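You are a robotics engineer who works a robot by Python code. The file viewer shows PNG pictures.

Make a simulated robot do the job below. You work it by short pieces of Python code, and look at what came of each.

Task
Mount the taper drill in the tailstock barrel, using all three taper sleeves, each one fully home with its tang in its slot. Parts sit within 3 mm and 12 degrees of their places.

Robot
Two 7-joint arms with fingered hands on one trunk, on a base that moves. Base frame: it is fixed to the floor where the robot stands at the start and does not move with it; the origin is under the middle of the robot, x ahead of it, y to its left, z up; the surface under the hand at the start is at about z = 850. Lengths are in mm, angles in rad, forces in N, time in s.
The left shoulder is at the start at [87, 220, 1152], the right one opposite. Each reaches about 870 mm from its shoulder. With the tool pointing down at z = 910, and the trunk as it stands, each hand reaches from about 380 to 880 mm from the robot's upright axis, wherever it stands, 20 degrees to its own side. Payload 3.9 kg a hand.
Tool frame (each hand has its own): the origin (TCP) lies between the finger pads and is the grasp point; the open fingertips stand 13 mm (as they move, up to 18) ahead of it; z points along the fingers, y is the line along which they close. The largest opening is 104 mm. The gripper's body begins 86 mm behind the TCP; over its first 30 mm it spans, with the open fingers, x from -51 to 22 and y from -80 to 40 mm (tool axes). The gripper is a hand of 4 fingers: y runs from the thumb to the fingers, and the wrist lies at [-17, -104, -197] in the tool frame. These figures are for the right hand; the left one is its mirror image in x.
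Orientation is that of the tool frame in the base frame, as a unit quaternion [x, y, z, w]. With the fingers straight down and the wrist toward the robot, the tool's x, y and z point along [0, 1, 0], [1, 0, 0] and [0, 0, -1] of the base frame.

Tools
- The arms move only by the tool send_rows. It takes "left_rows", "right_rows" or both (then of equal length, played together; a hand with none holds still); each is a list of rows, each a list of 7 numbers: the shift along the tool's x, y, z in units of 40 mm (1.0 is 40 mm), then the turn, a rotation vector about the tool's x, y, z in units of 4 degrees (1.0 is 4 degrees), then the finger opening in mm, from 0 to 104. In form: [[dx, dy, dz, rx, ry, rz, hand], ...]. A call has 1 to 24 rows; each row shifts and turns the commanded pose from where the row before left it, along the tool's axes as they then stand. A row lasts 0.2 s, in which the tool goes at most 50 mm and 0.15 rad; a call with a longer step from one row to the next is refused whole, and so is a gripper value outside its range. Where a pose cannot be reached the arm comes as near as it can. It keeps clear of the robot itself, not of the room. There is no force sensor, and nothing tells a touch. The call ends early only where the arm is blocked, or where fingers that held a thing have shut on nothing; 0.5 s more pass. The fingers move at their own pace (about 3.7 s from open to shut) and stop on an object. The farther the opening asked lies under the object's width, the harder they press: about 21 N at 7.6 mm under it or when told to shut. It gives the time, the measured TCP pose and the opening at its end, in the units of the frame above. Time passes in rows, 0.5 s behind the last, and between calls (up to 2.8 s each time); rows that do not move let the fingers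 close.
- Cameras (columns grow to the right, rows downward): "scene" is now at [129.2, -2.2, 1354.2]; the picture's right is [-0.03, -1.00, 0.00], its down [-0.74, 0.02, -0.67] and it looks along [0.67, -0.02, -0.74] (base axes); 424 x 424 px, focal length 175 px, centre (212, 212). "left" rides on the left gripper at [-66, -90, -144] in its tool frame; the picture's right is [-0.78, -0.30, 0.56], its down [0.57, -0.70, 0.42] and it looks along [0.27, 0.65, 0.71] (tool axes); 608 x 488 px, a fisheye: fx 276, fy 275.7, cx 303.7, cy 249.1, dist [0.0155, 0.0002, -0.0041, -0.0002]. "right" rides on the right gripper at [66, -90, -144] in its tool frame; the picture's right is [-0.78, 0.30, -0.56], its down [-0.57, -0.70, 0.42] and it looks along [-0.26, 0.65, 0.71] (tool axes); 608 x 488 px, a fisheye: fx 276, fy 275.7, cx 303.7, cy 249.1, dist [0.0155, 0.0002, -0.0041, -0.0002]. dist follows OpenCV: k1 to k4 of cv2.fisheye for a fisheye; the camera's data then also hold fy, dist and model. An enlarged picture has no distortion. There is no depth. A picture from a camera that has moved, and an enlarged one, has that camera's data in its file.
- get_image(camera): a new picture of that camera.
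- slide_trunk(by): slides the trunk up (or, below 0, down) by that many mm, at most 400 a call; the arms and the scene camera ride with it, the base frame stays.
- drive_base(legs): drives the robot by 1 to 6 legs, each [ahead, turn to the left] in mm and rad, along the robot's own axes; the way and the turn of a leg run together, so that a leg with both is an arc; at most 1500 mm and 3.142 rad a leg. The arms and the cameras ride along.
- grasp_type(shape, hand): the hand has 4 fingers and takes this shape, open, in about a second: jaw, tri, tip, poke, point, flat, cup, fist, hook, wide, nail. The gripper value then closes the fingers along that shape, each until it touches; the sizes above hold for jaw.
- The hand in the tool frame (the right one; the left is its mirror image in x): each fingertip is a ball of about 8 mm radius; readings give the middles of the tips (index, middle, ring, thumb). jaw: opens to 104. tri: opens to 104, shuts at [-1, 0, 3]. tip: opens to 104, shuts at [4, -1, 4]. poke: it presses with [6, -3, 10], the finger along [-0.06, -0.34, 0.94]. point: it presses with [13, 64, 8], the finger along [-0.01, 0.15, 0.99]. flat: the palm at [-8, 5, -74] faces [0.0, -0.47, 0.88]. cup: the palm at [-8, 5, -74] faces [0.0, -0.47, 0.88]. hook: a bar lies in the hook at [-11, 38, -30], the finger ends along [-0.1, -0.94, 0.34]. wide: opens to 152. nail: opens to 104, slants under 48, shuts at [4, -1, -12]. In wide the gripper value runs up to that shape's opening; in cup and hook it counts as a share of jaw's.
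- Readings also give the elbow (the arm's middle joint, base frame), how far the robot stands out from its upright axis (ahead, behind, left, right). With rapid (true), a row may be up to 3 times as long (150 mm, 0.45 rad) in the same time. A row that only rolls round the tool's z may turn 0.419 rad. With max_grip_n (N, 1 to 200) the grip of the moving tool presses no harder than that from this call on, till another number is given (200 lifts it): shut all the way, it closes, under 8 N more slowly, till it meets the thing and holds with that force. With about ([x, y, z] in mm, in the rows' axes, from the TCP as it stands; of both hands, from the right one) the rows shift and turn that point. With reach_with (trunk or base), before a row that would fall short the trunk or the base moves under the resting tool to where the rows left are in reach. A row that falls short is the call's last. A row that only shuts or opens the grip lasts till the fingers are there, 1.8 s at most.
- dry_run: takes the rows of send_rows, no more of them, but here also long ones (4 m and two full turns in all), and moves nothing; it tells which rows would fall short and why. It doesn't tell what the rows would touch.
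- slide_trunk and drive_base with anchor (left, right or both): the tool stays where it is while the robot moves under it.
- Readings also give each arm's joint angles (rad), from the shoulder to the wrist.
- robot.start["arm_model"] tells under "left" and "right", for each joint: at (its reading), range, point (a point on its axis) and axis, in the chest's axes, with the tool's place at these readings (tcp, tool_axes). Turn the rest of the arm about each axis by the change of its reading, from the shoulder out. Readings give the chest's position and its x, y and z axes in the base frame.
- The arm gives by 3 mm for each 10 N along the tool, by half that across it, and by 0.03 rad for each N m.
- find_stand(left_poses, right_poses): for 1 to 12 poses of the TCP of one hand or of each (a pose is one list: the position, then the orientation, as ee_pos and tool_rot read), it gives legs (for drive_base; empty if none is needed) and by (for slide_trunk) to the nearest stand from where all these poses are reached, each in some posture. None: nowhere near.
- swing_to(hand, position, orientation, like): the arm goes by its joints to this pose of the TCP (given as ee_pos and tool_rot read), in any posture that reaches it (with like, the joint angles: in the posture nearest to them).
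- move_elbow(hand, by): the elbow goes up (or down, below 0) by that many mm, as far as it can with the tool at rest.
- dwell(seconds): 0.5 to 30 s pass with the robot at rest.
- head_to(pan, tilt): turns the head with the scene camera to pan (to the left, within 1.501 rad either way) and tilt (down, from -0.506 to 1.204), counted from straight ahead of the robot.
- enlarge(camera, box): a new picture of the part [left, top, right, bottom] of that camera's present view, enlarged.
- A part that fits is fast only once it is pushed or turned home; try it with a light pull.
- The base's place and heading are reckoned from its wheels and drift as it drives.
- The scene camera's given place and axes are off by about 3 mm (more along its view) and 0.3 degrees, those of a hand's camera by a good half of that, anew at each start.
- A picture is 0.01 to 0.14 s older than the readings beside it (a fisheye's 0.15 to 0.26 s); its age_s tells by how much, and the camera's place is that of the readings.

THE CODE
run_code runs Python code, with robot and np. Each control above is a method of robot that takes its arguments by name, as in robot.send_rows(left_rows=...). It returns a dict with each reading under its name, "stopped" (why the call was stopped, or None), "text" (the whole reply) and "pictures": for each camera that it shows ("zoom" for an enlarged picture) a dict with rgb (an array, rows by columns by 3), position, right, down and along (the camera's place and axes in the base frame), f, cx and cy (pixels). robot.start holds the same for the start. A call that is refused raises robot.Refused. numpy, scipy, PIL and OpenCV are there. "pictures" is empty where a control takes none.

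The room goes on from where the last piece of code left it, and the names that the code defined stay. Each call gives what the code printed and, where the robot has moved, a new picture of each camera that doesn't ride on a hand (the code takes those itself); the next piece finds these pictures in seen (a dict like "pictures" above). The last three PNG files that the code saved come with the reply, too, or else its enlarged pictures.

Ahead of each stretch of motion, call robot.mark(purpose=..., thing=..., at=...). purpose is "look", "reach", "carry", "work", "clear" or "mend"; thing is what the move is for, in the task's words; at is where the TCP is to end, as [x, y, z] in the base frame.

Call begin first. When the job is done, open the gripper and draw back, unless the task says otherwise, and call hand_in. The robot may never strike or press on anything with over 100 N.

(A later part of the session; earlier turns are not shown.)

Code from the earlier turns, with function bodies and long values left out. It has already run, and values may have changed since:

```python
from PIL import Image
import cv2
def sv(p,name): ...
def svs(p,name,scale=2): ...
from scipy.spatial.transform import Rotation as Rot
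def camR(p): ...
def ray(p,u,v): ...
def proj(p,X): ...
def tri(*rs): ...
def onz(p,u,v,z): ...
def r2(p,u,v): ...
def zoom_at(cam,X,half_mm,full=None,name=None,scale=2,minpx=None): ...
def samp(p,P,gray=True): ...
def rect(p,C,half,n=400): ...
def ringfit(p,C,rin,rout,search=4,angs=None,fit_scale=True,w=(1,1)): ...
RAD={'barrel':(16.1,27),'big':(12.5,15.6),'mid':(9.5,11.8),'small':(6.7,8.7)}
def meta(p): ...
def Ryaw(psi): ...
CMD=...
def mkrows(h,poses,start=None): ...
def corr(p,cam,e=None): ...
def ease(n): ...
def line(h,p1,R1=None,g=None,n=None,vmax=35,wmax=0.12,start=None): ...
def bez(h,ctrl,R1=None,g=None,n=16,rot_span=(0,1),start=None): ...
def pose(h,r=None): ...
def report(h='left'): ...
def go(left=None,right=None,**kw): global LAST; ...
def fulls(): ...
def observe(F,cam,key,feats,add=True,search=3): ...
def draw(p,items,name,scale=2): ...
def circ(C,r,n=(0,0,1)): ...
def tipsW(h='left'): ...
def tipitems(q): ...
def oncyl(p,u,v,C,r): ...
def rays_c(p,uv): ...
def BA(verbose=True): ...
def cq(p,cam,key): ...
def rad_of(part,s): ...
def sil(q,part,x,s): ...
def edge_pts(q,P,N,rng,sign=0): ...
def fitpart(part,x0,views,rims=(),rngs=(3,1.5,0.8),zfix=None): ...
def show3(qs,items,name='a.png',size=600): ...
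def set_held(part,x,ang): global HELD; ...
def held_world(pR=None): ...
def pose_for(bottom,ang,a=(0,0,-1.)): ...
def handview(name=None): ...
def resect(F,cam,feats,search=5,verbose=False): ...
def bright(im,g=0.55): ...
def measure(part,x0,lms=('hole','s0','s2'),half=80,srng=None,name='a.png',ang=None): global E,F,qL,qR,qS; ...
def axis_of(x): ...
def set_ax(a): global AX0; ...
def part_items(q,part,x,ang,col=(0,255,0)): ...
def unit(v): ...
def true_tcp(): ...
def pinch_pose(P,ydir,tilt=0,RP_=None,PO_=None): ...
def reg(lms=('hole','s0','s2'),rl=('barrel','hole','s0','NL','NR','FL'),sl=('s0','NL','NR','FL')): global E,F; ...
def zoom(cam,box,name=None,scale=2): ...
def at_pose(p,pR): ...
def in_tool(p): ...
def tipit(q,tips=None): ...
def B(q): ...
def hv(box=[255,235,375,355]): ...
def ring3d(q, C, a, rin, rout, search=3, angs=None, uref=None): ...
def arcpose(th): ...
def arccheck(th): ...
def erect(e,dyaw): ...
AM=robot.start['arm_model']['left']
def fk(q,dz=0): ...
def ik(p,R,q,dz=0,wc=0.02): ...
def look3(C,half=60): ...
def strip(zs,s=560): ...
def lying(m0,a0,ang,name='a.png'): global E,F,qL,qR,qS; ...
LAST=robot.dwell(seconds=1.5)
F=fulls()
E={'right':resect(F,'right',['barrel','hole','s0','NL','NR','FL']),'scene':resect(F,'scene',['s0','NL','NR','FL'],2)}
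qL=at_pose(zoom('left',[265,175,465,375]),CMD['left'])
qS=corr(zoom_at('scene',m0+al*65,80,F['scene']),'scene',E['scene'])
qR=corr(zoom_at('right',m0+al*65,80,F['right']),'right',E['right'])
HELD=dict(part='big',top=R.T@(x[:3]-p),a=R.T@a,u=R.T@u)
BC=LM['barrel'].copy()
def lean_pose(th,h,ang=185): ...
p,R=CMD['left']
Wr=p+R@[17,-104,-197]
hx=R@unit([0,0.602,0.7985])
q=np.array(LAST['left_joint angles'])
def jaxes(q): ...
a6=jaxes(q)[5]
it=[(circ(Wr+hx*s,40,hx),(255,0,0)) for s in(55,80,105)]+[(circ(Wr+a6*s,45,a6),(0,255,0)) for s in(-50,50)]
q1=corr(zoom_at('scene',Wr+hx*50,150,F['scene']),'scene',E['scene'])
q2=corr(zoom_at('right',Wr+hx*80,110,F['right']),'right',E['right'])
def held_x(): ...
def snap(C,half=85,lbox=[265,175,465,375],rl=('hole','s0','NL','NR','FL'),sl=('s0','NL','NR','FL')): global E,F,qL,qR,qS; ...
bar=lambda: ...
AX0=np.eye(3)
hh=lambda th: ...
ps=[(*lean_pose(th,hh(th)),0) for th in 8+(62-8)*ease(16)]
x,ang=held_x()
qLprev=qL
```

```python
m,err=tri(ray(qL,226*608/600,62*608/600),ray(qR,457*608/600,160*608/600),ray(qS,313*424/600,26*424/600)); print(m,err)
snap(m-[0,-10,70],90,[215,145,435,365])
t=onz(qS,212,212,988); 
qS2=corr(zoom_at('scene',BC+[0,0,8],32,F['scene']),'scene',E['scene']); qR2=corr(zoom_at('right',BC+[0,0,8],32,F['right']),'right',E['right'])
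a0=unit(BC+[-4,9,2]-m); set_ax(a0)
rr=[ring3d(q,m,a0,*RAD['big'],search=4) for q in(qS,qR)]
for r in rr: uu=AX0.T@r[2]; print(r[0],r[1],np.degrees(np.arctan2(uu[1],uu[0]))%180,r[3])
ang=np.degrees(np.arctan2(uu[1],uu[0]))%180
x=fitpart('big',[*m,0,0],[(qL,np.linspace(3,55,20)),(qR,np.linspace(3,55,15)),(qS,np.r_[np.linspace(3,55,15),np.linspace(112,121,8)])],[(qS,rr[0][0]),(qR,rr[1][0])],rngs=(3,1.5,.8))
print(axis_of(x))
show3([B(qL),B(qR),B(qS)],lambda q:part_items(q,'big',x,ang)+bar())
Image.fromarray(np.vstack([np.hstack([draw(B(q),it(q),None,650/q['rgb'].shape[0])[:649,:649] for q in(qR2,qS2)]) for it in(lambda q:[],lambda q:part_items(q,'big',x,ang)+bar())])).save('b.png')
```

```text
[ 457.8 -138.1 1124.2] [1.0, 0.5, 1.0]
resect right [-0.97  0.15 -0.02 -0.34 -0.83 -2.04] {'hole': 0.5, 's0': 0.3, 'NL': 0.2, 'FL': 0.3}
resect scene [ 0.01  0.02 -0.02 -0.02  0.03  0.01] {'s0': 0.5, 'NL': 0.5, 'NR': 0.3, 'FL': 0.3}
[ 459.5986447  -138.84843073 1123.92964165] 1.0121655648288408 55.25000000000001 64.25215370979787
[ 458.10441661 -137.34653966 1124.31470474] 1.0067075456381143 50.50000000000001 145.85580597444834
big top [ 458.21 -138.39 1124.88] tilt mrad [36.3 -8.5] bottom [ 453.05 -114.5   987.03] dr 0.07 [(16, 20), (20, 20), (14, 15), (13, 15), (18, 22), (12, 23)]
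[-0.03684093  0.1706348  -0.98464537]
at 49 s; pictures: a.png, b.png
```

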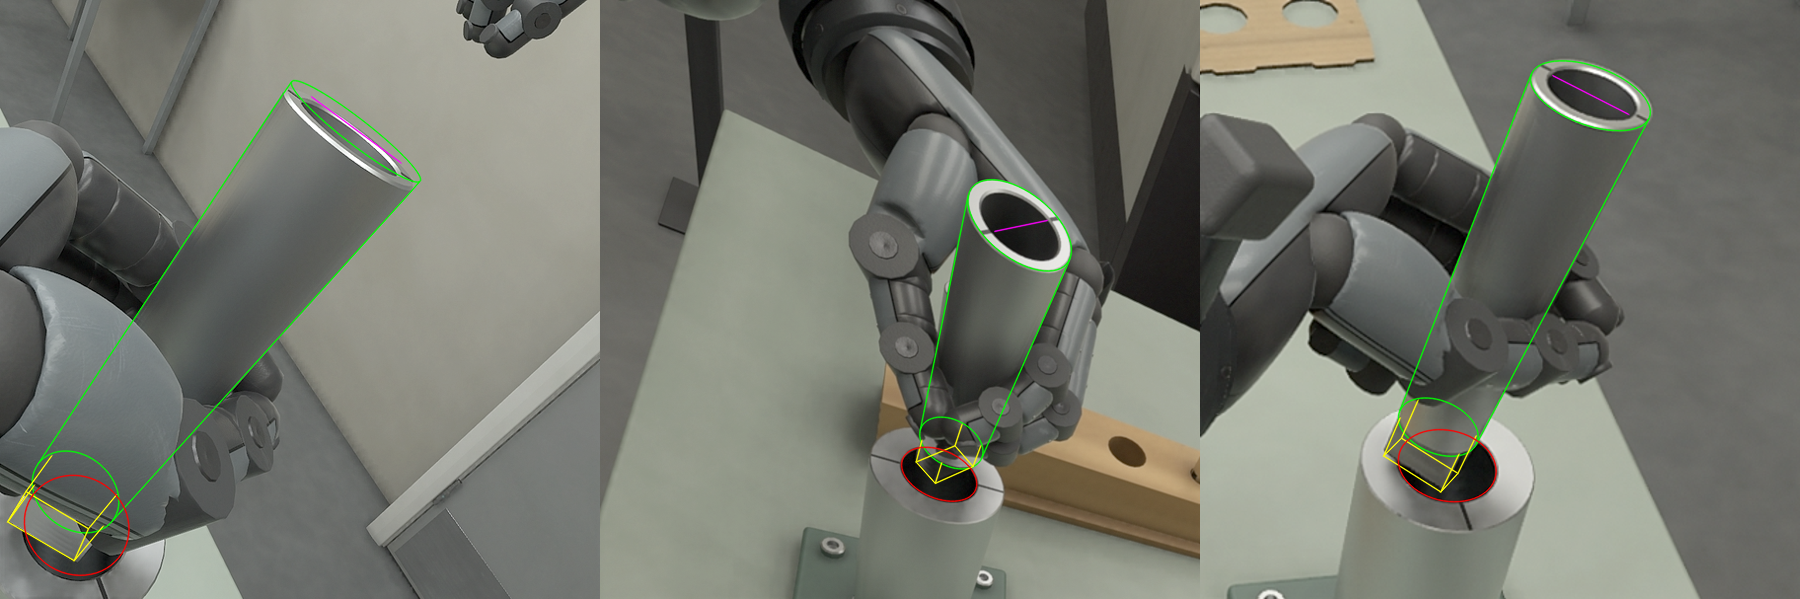

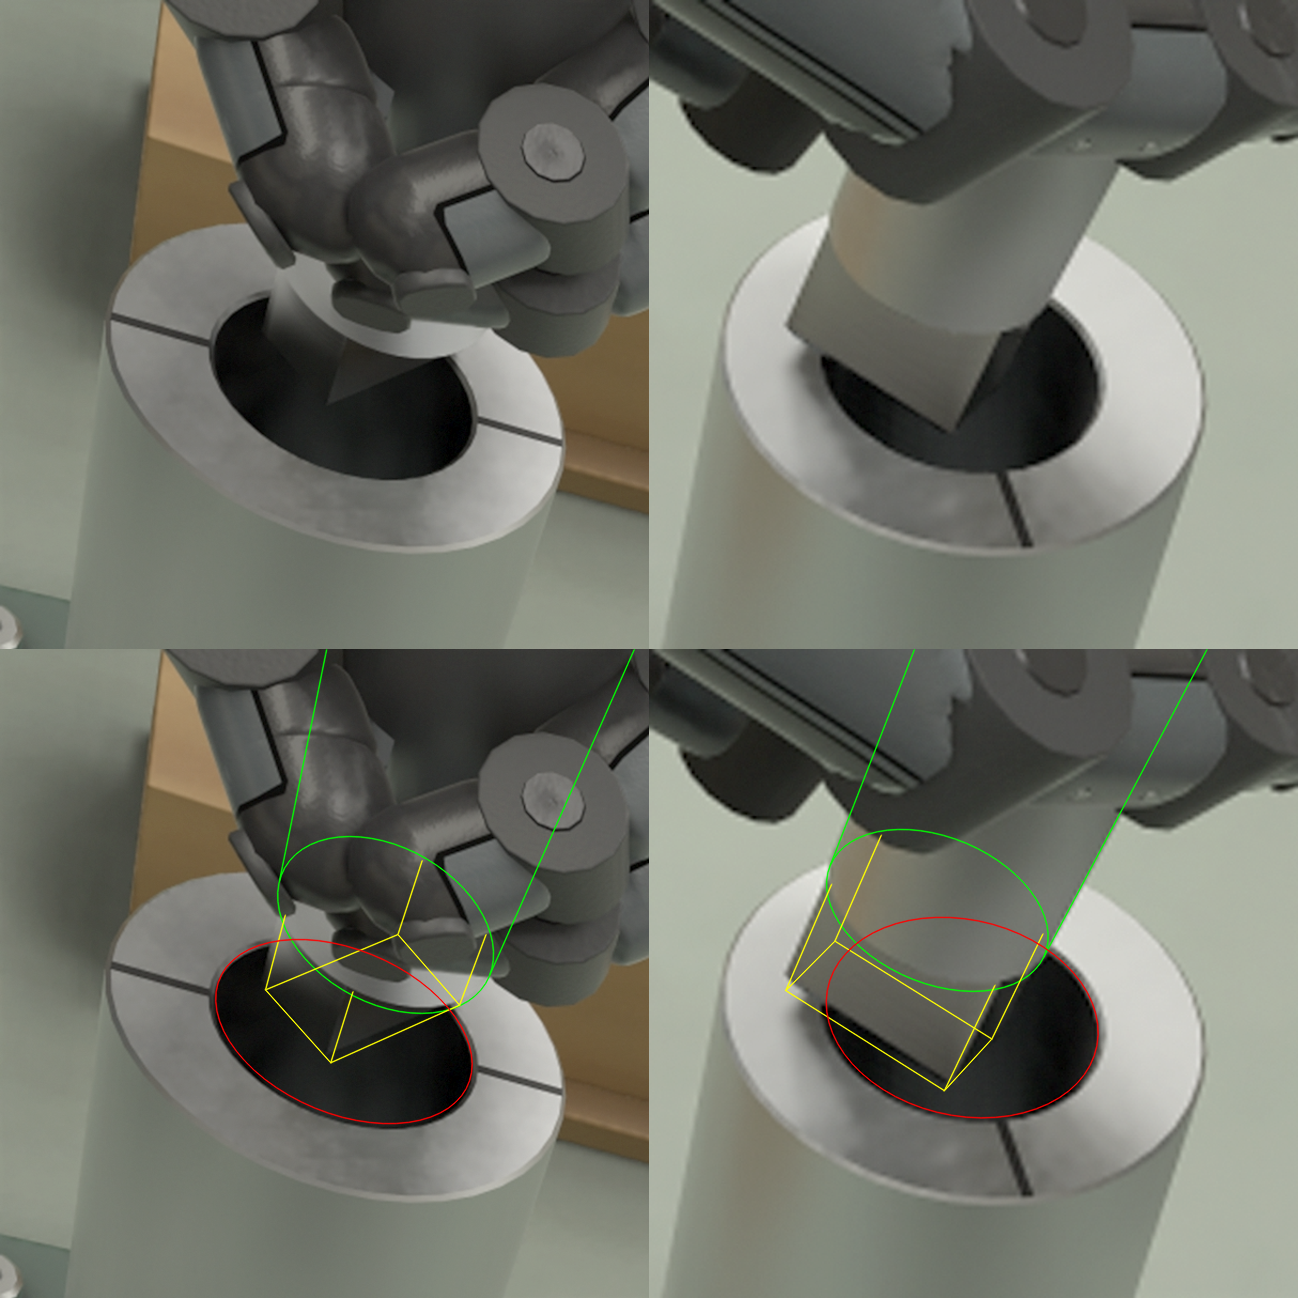

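```python
p,R=CMD['left']; a=axis_of(x); u=AX0@np.array([np.cos(np.radians(ang)),np.sin(np.radians(ang)),0]); u=unit(u-a*(a@u))
HELD=dict(part='big',top=R.T@(x[:3]-p),a=R.T@a,u=R.T@u); print(HELD)
Bt=x[:3]+a*139; p_s,R_s,a_s=p.copy(),R.copy(),a.copy()
def line_pose(Bp,alpha):
    an=np.array([0,np.sin(np.radians(alpha)),-np.cos(np.radians(alpha))])
    Q=Rot.align_vectors([an],[a_s])[0].as_matrix()
    return np.array(Bp)+Q@(p_s-Bt),Q@R_s
pa=line_pose(Bt+[0,0,-1.5],25); pb=line_pose(BC+[0,2.5,-8],25)
ps=line('left',*pa,n=5)+line('left',*pb,n=4,start=pa)
for pp,RR in(pa,pb): print([(pp+RR@t-BC).round() for t in LAST['left_fingertips']])
go(ps)
x,ang=held_x()
snap(BC+[0,-20,55],90,[215,145,435,365])
show3([B(qL),B(qR),B(qS)],lambda q:part_items(q,'big',x,ang)+bar())
```

```text
{'part': 'big', 'top': array([-68.09646635,   7.89746422, -50.94471182]), 'a': array([ 0.95195284, -0.06640935,  0.29895752]), 'u': array([ 0.28556945,  0.54510128, -0.78823517])}
[array([  1., -48.,  44.]), array([  0., -36.,  32.]), array([-0., 25., 61.]), array([ -8., -42.,  42.])]
[array([  0., -53.,  38.]), array([ -1., -41.,  25.]), array([-1., 20., 54.]), array([-10., -47.,  35.])]
left t 51.1 pos [ 450.4 -158.7 1028.7] err [ 4.56 11.21  7.42] rot err deg [ 0.29 -0.63  0.64] grip 5.0 tips [[-7.1, 4.3, 2.2], [9.8, 1.8, 0.2], [30.8, -3.7, -65.0], [-1.3, -5.3, 0.3]] stopped None
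resect right [-0.28  0.08  0.68  0.27 -1.21 -2.78] {'hole': 0.2, 's0': 0.2, 'NL': 0.1, 'FL': 0.4}
resect scene [ 0.01  0.01 -0.01 -0.05  0.05  0.01] {'s0': 0.1, 'NL': 0.1, 'NR': 0.1, 'FL': 0.0}
at 51 s; pictures: scene, a.png
```

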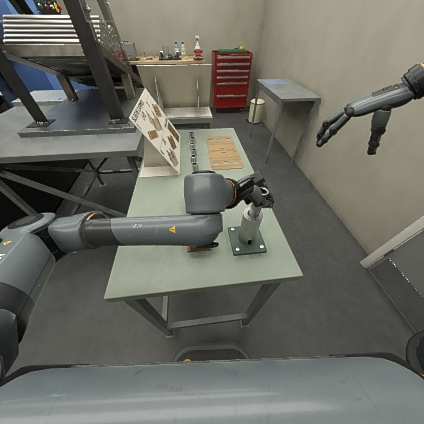

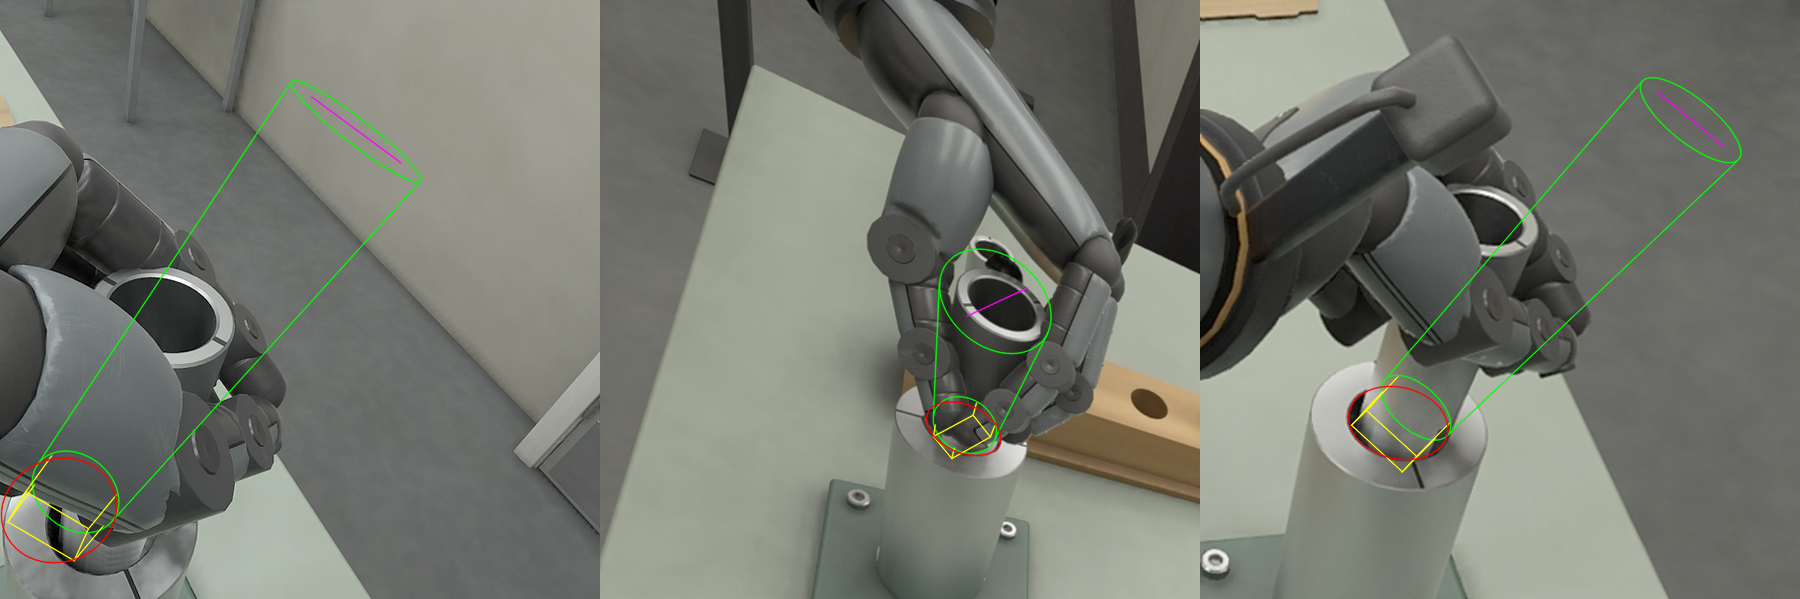

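```python
pr,Rr=pose('left'); pc,Rc=CMD['left']; tgt=pr+[0.5,5,0]
ps=[(pc+(tgt-pc)*f,Rc,0) for f in(.2,.4,.52,.6,.67,.73,.79,.85,.9,.95,1)]
go(ps)
AX0=np.eye(3)
snap(BC+[0,-5,35],60,[215,225,395,405])
x=np.r_[BC+[0,0,40],0,0]
show3([B(qL),B(qR),B(qS)],lambda q:[(circ(x[:3],16),(0,255,0))]+bar())
```

```text
left t 54.4 pos [ 452.2 -153.3 1027.3] err [ 1.3  0.4 -1.4] rot err deg [-0.02  0.07  0.16] grip 4.3 tips [[-7.2, 6.5, 3.3], [9.8, 1.8, 0.2], [30.8, -3.7, -65.0], [-0.7, -4.1, 0.1]] stopped None
resect right [ 0.06  0.08  1.6  -1.12 -0.3  -1.27] {'hole': 0.3, 's0': 0.2, 'FL': 0.3}
resect scene [-0.01  0.01 -0.01  0.   -0.09  0.04] {'s0': 0.3, 'NL': 0.3, 'NR': 0.3, 'FL': 0.3}
at 54 s; pictures: scene, a.png
```

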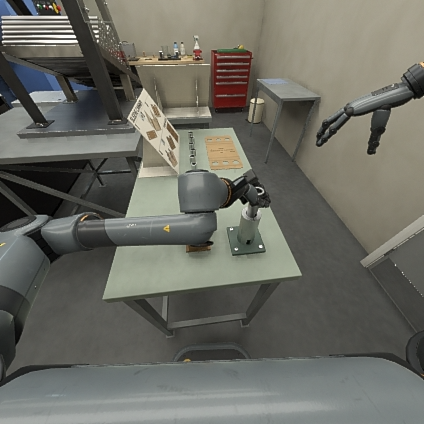

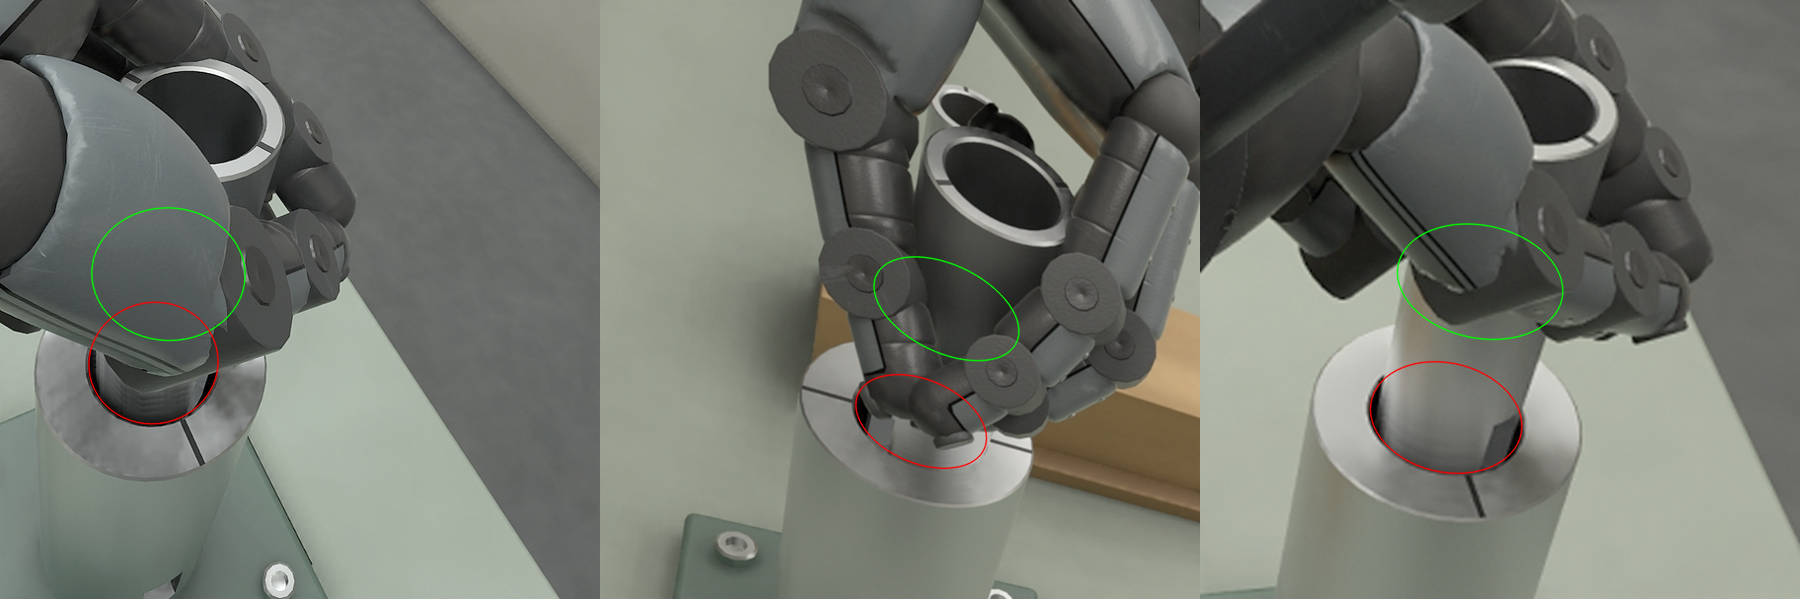

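```python
m,err=tri(ray(qR,402*608/600,187*608/600),ray(qS,334*424/600,108*424/600)); print(m,err,m-BC)
for q,angs in((qR,np.r_[100:310:3]),(qS,np.r_[200:420:3]),(qL,np.r_[200:420:3])):
    c,sc,u,ql=ring3d(q,m,[0,0,-1.],*RAD['big'],search=4,angs=angs); print(c-BC,sc,np.degrees(np.arctan2(u[1],u[0]))%180,ql)
Image.fromarray(bright(np.hstack([rect(q,m,24,400) for q in(qL,qR,qS)]),.7)).save('a.png')
pc,Rc=CMD['left']
def about(pR,dyaw,dz,ctr=None):
    ctr=BC if ctr is None else ctr
    Q=Rot.from_euler('z',dyaw,degrees=True).as_matrix(); return ctr+Q@(pR[0]-ctr)+[0,0,dz],Q@pR[1]
for dy_,dz in((0,0),(-45,-22)):
    p,R=about((pc,Rc),dy_,dz); print('tips',[(p+R@t-BC).round() for t in LAST['left_fingertips']],'wrist',(p+R@[17,-104,-197]).round(),'ring knuckles',[(p+R@t-BC).round() for t in([30,10,-48],[31,25,-40])])
print(robot.dry_run(left_rows=mkrows('left',[(*about((pc,Rc),-45*f,-22*f),0) for f in(.33,.66,1)]))['text'])
```

```text
[ 456.2 -126.1 1069.2] [0.5, 0.5] [ 4.38887741 -3.46156747 81.17092589]
[ 5.44606145 -2.05677887 81.17092589] 0.9969477552820436 34.75 96.32023059877622
[ 4.52492262 -4.81114625 81.17092589] 0.8711149442957037 33.5 97.83190479449988
[ 4.88356823 -2.73938034 81.17092589] 0.9921708725172128 44.25 109.31738048598194
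tips [array([  4., -39.,  44.]), array([  2., -25.,  33.]), array([ 5., 38., 62.]), array([ -5., -31.,  41.])] wrist [ 369.   17. 1148.] ring knuckles [array([17., 23., 51.]), array([31., 15., 45.])]
tips [array([-25., -31.,  22.]), array([-16., -19.,  11.]), array([30., 23., 40.]), array([-26., -18.,  19.])] wrist [ 491.   35. 1126.] ring knuckles [array([28.,  4., 29.]), array([ 33., -11.,  23.])]
every row is in reach
left fingertips at the last pose, as now bent (base frame): [[428.0, -153.0, 1009.0], [437.0, -141.0, 998.0], [482.0, -99.0, 1028.0], [427.0, -141.0, 1007.0]]
at 54 s; pictures: scene, a.png
```

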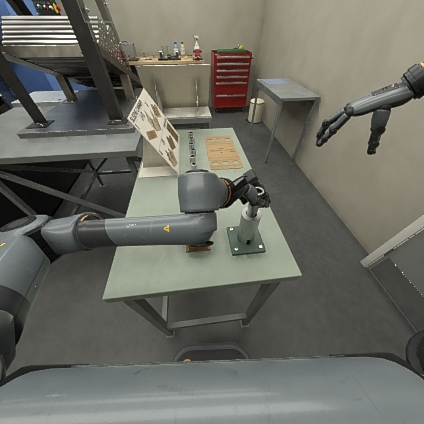

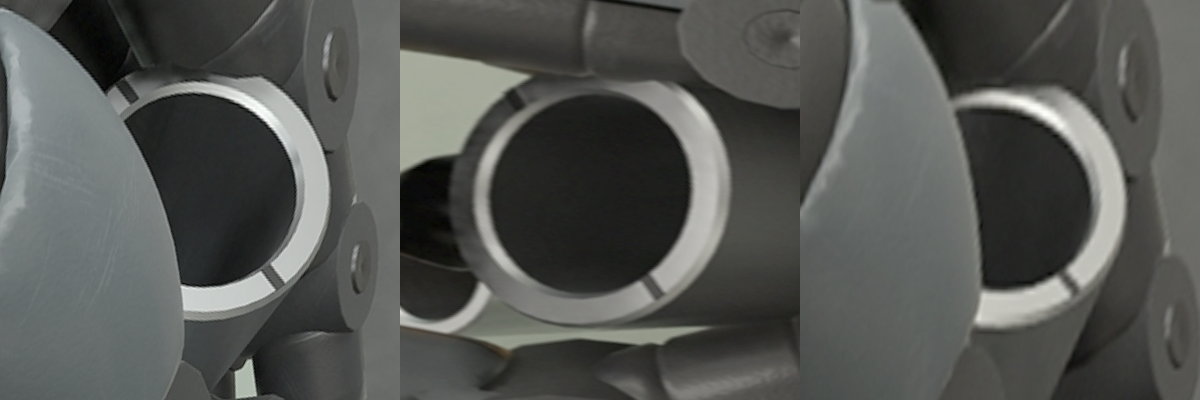

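```python
ps=[]
for e in ease(13):
    f=np.clip((e-0.3)/0.7,0,1)
    ps.append((*about((pc+np.array([-2,1.3,0])*f,Rc),-31*e,-22*f),0))
robot.mark(purpose='work',thing='large taper sleeve',at=[float(v) for v in ps[-1][0]])
go(ps)
snap(BC+[0,0,30],55,[215,225,395,405])
show3([B(qL),B(qR),B(qS)],lambda q:[(circ(BC+[0,0,40],16),(0,255,0))]+bar())
```

```text
left t 57.4 pos [ 436.4 -144.  1005.6] err [ 2.41  2.65 -1.1 ] rot err deg [ 0.03 -0.01  0.34] grip 4.2 tips [[-7.2, 6.5, 3.3], [9.8, 1.8, 0.2], [30.8, -3.7, -65.0], [-0.7, -4.1, 0.1]] stopped None
resect right [ 0.03  0.14  1.88 -1.09 -0.09 -1.16] {'hole': 0.2, 's0': 0.1, 'NL': 0.1, 'NR': 0.6, 'FL': 0.3}
resect scene [-0.01  0.01  0.   -0.06 -0.06  0.02] {'NL': 0.3, 'NR': 0.2, 'FL': 0.3}
at 57 s; pictures: scene, a.png
```

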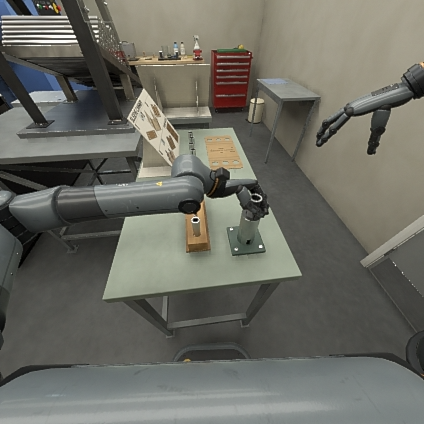

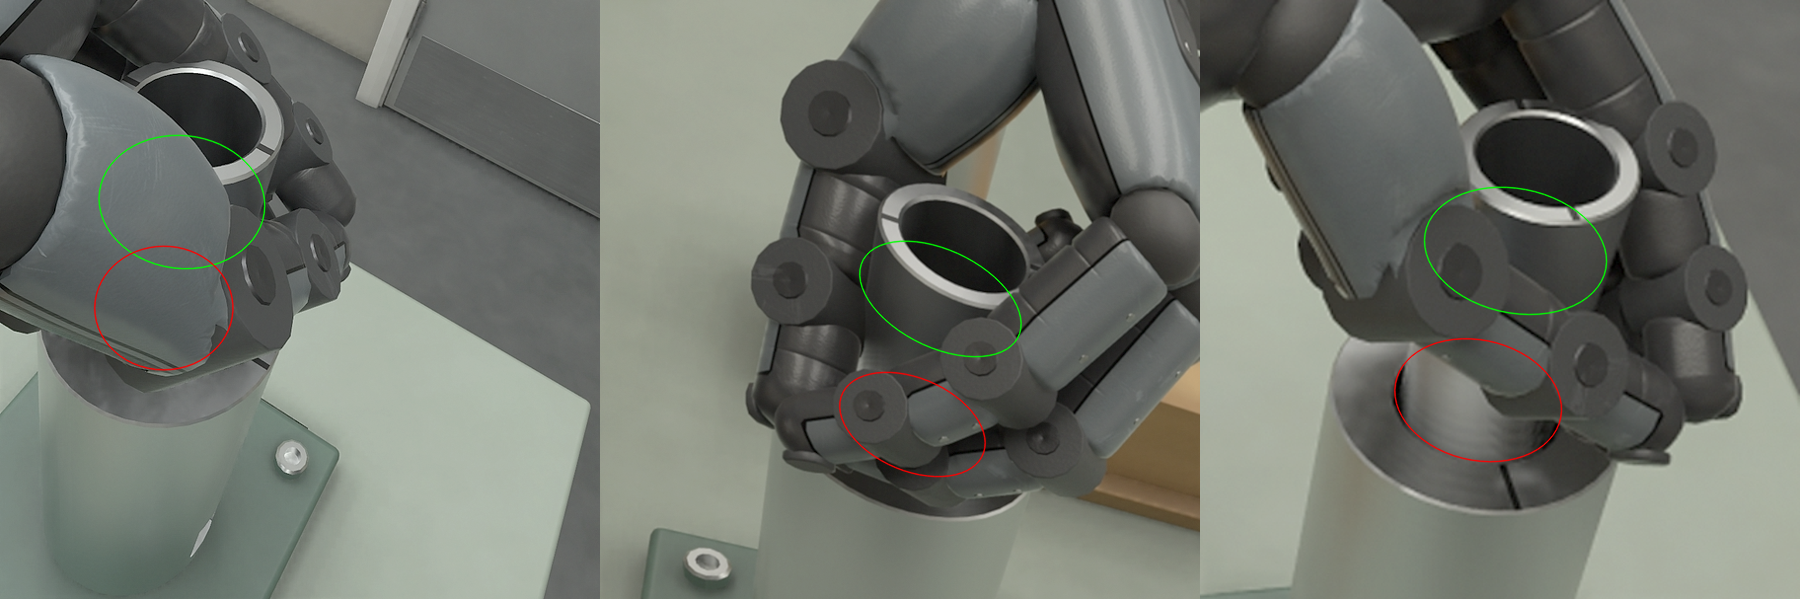

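```python
m,err=tri(ray(qR,360*608/600,244*608/600),ray(qS,347*424/600,161*424/600)); print(m,err,m-BC)
for q,angs in((qR,np.r_[20:280:3]),(qS,np.r_[100:420:3]),(qL,np.r_[170:390:3])):
    c,sc,u,ql=ring3d(q,m,[0,0,-1.],*RAD['big'],search=4,angs=angs); print(c-BC,sc,np.degrees(np.arctan2(u[1],u[0]))%180,ql)
def rimsheet(m,half,ang,name='a.png'):
    ims=[]
    for q in(qL,qR,qS):
        im=np.ascontiguousarray(bright(rect(q,m,half,500),.7)); d=np.array([-np.sin(np.radians(ang)),-np.cos(np.radians(ang))])
        cv2.line(im,tuple((249.5+d*100).astype(int)),tuple((249.5-d*100).astype(int)),(255,0,255),1,cv2.LINE_AA); ims.append(im)
    Image.fromarray(np.hstack(ims)).save(name)
rimsheet(m,24,5)
```

```text
[ 453.2 -125.6 1047.1] [0.9, 0.9] [ 1.38887741 -2.96156747 59.07092589]
[ 1.58720695 -3.94156388 59.07092589] 0.9749748915707572 3.7499999999999996 113.35899469617789
[ 2.29587142 -2.94634973 59.07092589] 0.954629816286664 7.75 89.54681150614168
[ 1.49098568 -2.14541833 59.07092589] 1.001976584560921 14.0 106.92195281719133
at 57 s; pictures: a.png
```

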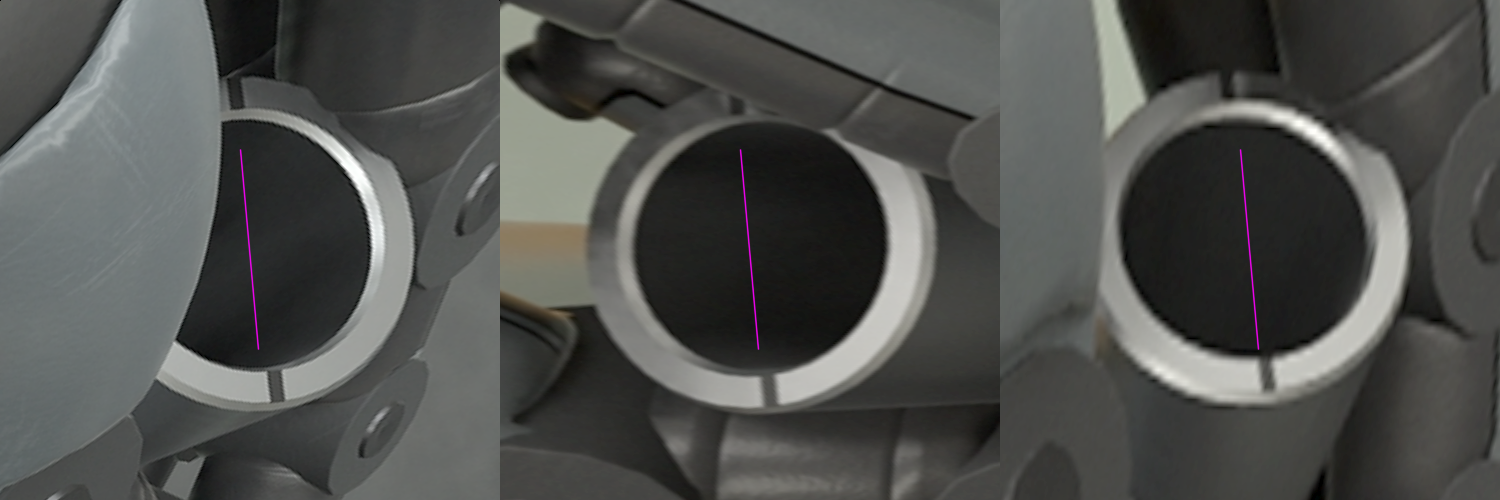

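```python
pc,Rc=CMD['left']; p1,R1=about((pc,Rc),-2.8,0)
ps=line('left',p1,R1,n=2)+[(p1+np.array([1,3,0])*f,R1,g) for f,g in((.15,8),(.3,12),(.5,16),(.7,20),(.85,25),(1,30))]
go(ps)
snap(BC+[0,0,20],45,[215,235,385,405])
show3([B(qL),B(qR),B(qS)],lambda q:[(circ(BC+[0,0,40],16),(0,255,0)),(circ(BC+[0,0,22.5],16),(0,255,255))]+bar())
zoom_at('scene',BC+[-27,0,-105],30,F['scene'],'b.png',1.2);
```

```text
left t 60.9 pos [ 435.5 -140.5 1005.2] err [ 1.66  2.25 -1.5 ] rot err deg [0.22 0.01 0.16] grip 30.6 tips [[-9.1, 23.5, 3.5], [10.8, 22.9, 4.2], [30.1, -7.5, -51.5], [-0.6, -23.0, 2.0]] stopped None
resect right [-0.09 -0.14  1.96 -0.84 -0.1  -1.26] {'hole': 0.5, 's0': 0.1, 'NL': 0.2, 'NR': 0.6, 'FL': 0.1}
resect scene [-0.03  0.02  0.   -0.1  -0.15  0.05] {'NL': 0.2, 'NR': 0.3, 'FL': 0.3}
at 61 s; pictures: scene, a.png, b.png
```

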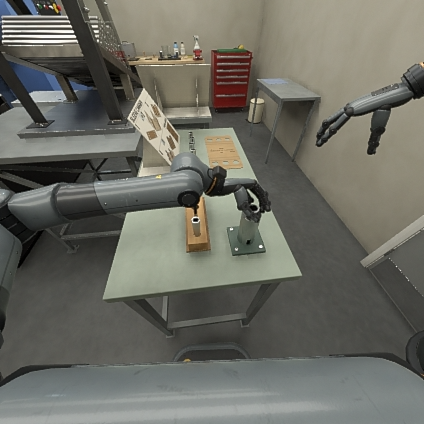

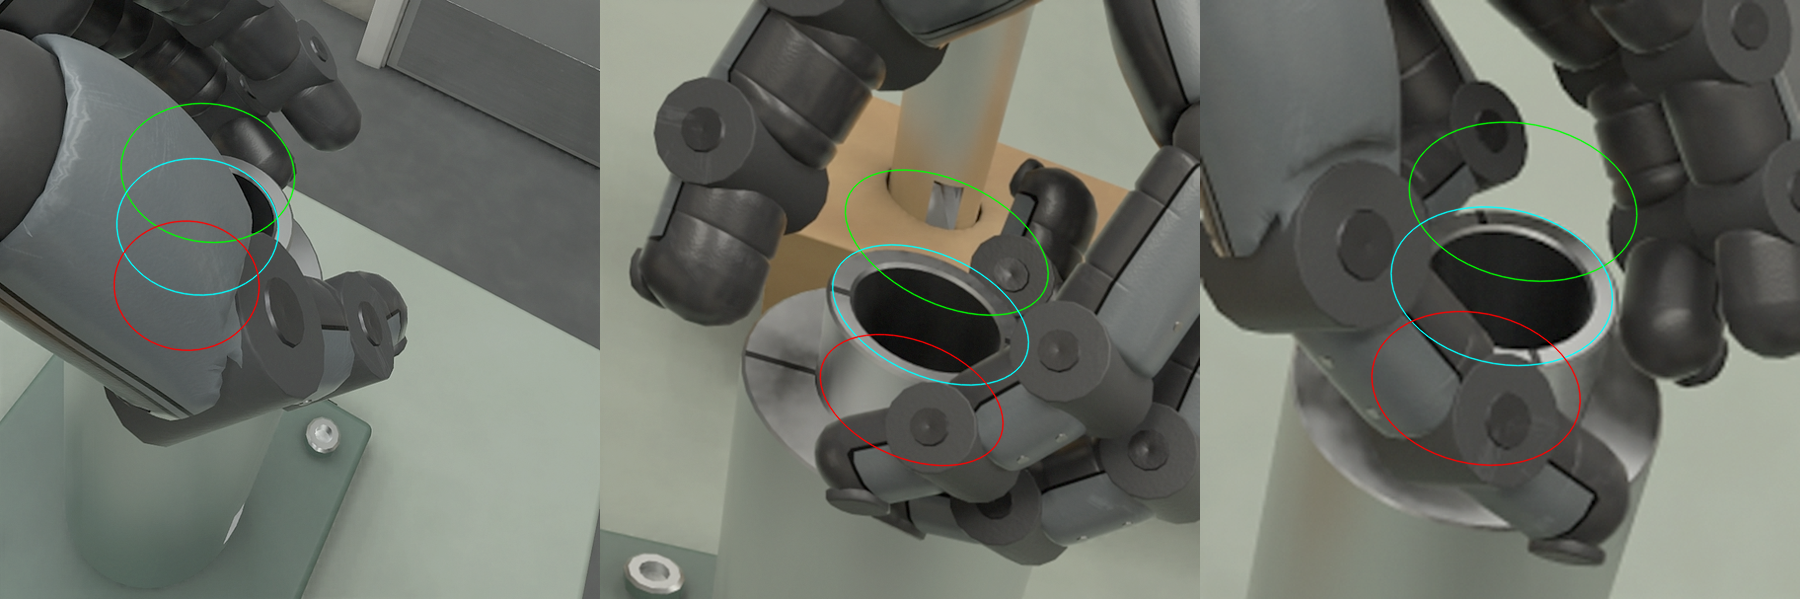

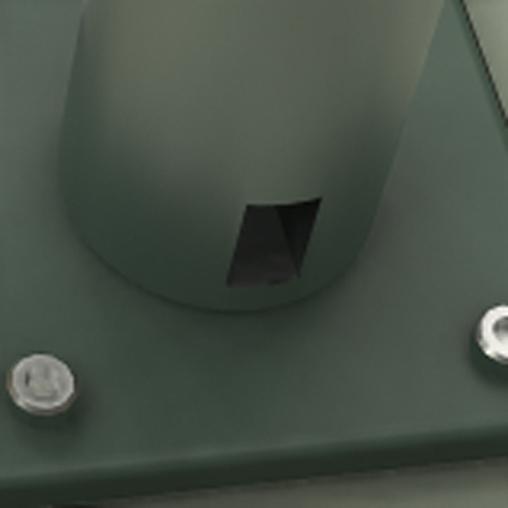

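```python
Rp=Ryaw(-50); pp=np.r_[BC[:2],1027]-Rp@[1.5,1.3,0]-[0.8,0.6,0]
pc,Rc=CMD['left']
ps=bez('left',[pc+[0,0,42],pp+[0,0,22],pp],Rp,g=5,n=11,rot_span=(0.1,1))
ps=[(p,R,30 if i<4 else 5) for i,(p,R,g) in enumerate(ps)]
for p,R,g in ps: print([(p+R@t-BC).round().tolist() for t in LAST['left_fingertips']],g)
robot.mark(purpose='work',thing='large taper sleeve',at=[float(pp[0]),float(pp[1]),1018.])
go(ps)
snap(BC+[0,0,25],45,[255,255,405,405])
E['left']=resect(F,'left',['barrel','NL','NR','FL'],verbose=True); print('true-cmd',true_tcp()[0]-CMD['left'][0])
def topz(part,z0,qs,angs=None):
    out=[]
    for i,q in enumerate(qs):
        c,sc,u,ql=ring3d(q,np.r_[BC[:2],z0],[0,0,-1.],*RAD[part],search=3,angs=None if angs is None else angs[i])
        X,er=tri((q['position'],unit(c-q['position'])),(BC,np.array([0,0,1.])))
        d=unit(c-q['position']); t=(BC[:2]-q['position'][:2])@d[:2]/(d[:2]@d[:2]); P=q['position']+t*d
        print(part,'proud of barrel',round(P[2]-BC[2],2),'off-axis',(P-BC)[:2].round(2),'scale',round(sc,3),'line',round(np.degrees(np.arctan2(u[1],u[0]))%180,1),round(ql)); out.append(P[2])
    return out
topz('big',1010.3,(qR,qS),(np.r_[170:370:3],np.r_[70:260:3]))
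pc,Rc=CMD['left']
show3([B(qL),B(qR),B(qS)],lambda q:[(circ(BC+[0,0,22.5],16),(0,255,255))]+[(circ(pc+Rc@t,7.2,pc-q['position']),(255,0,0)) for t in np.array(LAST['left_fingertips'])[[0,1,3]]])
```

```text
[[-6.0, -42.0, 25.0], [2.0, -32.0, 9.0], [15.0, 29.0, 32.0], [-36.0, -6.0, 19.0]] 30
[[-6.0, -42.0, 28.0], [2.0, -32.0, 13.0], [15.0, 29.0, 36.0], [-36.0, -6.0, 23.0]] 30
[[-6.0, -42.0, 33.0], [3.0, -32.0, 19.0], [15.0, 28.0, 46.0], [-36.0, -5.0, 28.0]] 30
[[-6.0, -42.0, 40.0], [4.0, -30.0, 27.0], [15.0, 27.0, 59.0], [-35.0, -4.0, 35.0]] 30
[[-5.0, -40.0, 46.0], [6.0, -28.0, 35.0], [16.0, 26.0, 73.0], [-33.0, -1.0, 42.0]] 5
[[-3.0, -36.0, 52.0], [10.0, -24.0, 43.0], [16.0, 26.0, 86.0], [-29.0, 3.0, 49.0]] 5
[[1.0, -31.0, 53.0], [15.0, -18.0, 47.0], [18.0, 28.0, 95.0], [-24.0, 9.0, 51.0]] 5
[[4.0, -26.0, 48.0], [18.0, -13.0, 44.0], [19.0, 29.0, 95.0], [-20.0, 14.0, 47.0]] 5
[[5.0, -25.0, 41.0], [20.0, -12.0, 39.0], [18.0, 27.0, 93.0], [-19.0, 16.0, 42.0]] 5
[[5.0, -24.0, 37.0], [20.0, -11.0, 36.0], [16.0, 25.0, 91.0], [-18.0, 17.0, 38.0]] 5
[[5.0, -24.0, 35.0], [20.0, -11.0, 35.0], [15.0, 25.0, 90.0], [-18.0, 17.0, 37.0]] 5
left t 63.5 pos [ 450.1 -122.  1026. ] err [ 1.07  1.21 -1.  ] rot err deg [ 0.    0.   -0.12] grip 5.5 tips [[-8.5, 10.3, 3.6], [11.1, 10.1, 4.1], [30.4, -7.2, -53.9], [0.6, -10.0, 3.5]] stopped None
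resect right [-0.15  0.22  1.65 -1.34 -0.23 -1.44] {'hole': 0.3, 's0': 0.1, 'NL': 0.1, 'NR': 0.5, 'FL': 0.3}
resect scene [ 0.01  0.01 -0.   -0.05  0.07 -0.  ] {'NL': 0.3, 'NR': 0.3, 'FL': 0.2}
left barrel [1.96 0.01 0.  ] 1.022 108
left NL [2.1  0.93 0.  ] 1.026 201
left NR [1.91 0.54 0.  ] 1.004 242
left FL [2.72 0.84 0.  ] 1.009 240
resect left [ 0.58  0.77  0.58  1.01  4.28 -5.8 ] {'barrel': 0.4, 'NL': 0.6, 'NR': 0.4, 'FL': 0.3}
true-cmd [ 0.85108659  0.74393517 -1.54414882]
big proud of barrel 20.62 off-axis [ 2.72 -0.06] scale 1.002 line 102.0 42
big proud of barrel 22.44 off-axis [0.9 2.5] scale 0.978 line 15.2 24
at 64 s; pictures: scene, a.png
```

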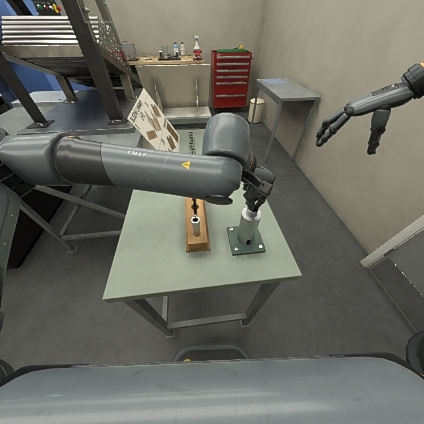

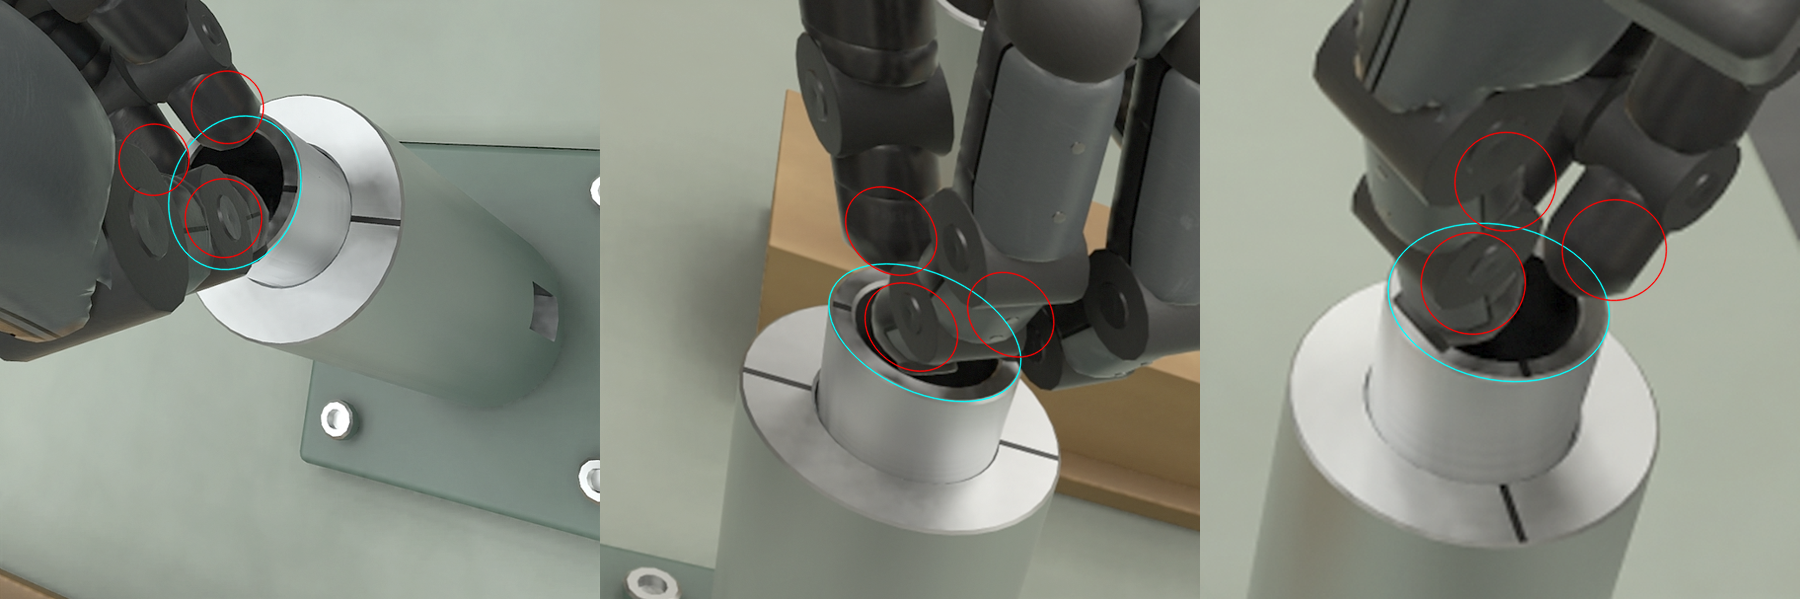

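```python
CMD['left'][0]=CMD['left'][0]+[0.85,0.75,-1.2]
prev=(qL,qR,qS)
go(line('left',CMD['left'][0]+[0,0,-16],n=6))
snap(BC+[0,0,25],45,[255,255,405,405])
E['left']=resect(F,'left',['barrel','NL','NR','FL'],search=4); print('true-cmd',true_tcp()[0]-CMD['left'][0])
show3([B(qR),B(qS)],lambda q:[(circ(BC+[0,0,22.5],16),(0,255,255))],size=800)
```

```text
left t 65.2 pos [ 448.5 -124.7 1021.8] err [-1.38 -2.24 12.  ] rot err deg [-0.89 -0.57 -0.23] grip 5.0 tips [[-7.2, 8.5, 3.2], [10.8, 9.4, 2.7], [30.4, -7.2, -53.9], [0.2, -12.4, 2.5]] stopped None
resect right [-0.12  0.27  1.04 -0.55 -0.49 -2.08] {'hole': 0.3, 's0': 0.1, 'NL': 0.3, 'NR': 0.7, 'FL': 0.3}
resect scene [-0.02  0.01  0.   -0.06 -0.09  0.02] {'NL': 0.1, 'NR': 0.1, 'FL': 0.2}
resect left [ 0.71  0.42  0.46 -0.48  2.63 -1.63] {'barrel': 0.3, 'NL': 0.8, 'NR': 0.7, 'FL': 0.1}
true-cmd [-1.22618535 -2.01474199 11.36814768]
at 65 s; pictures: scene, a.png
```

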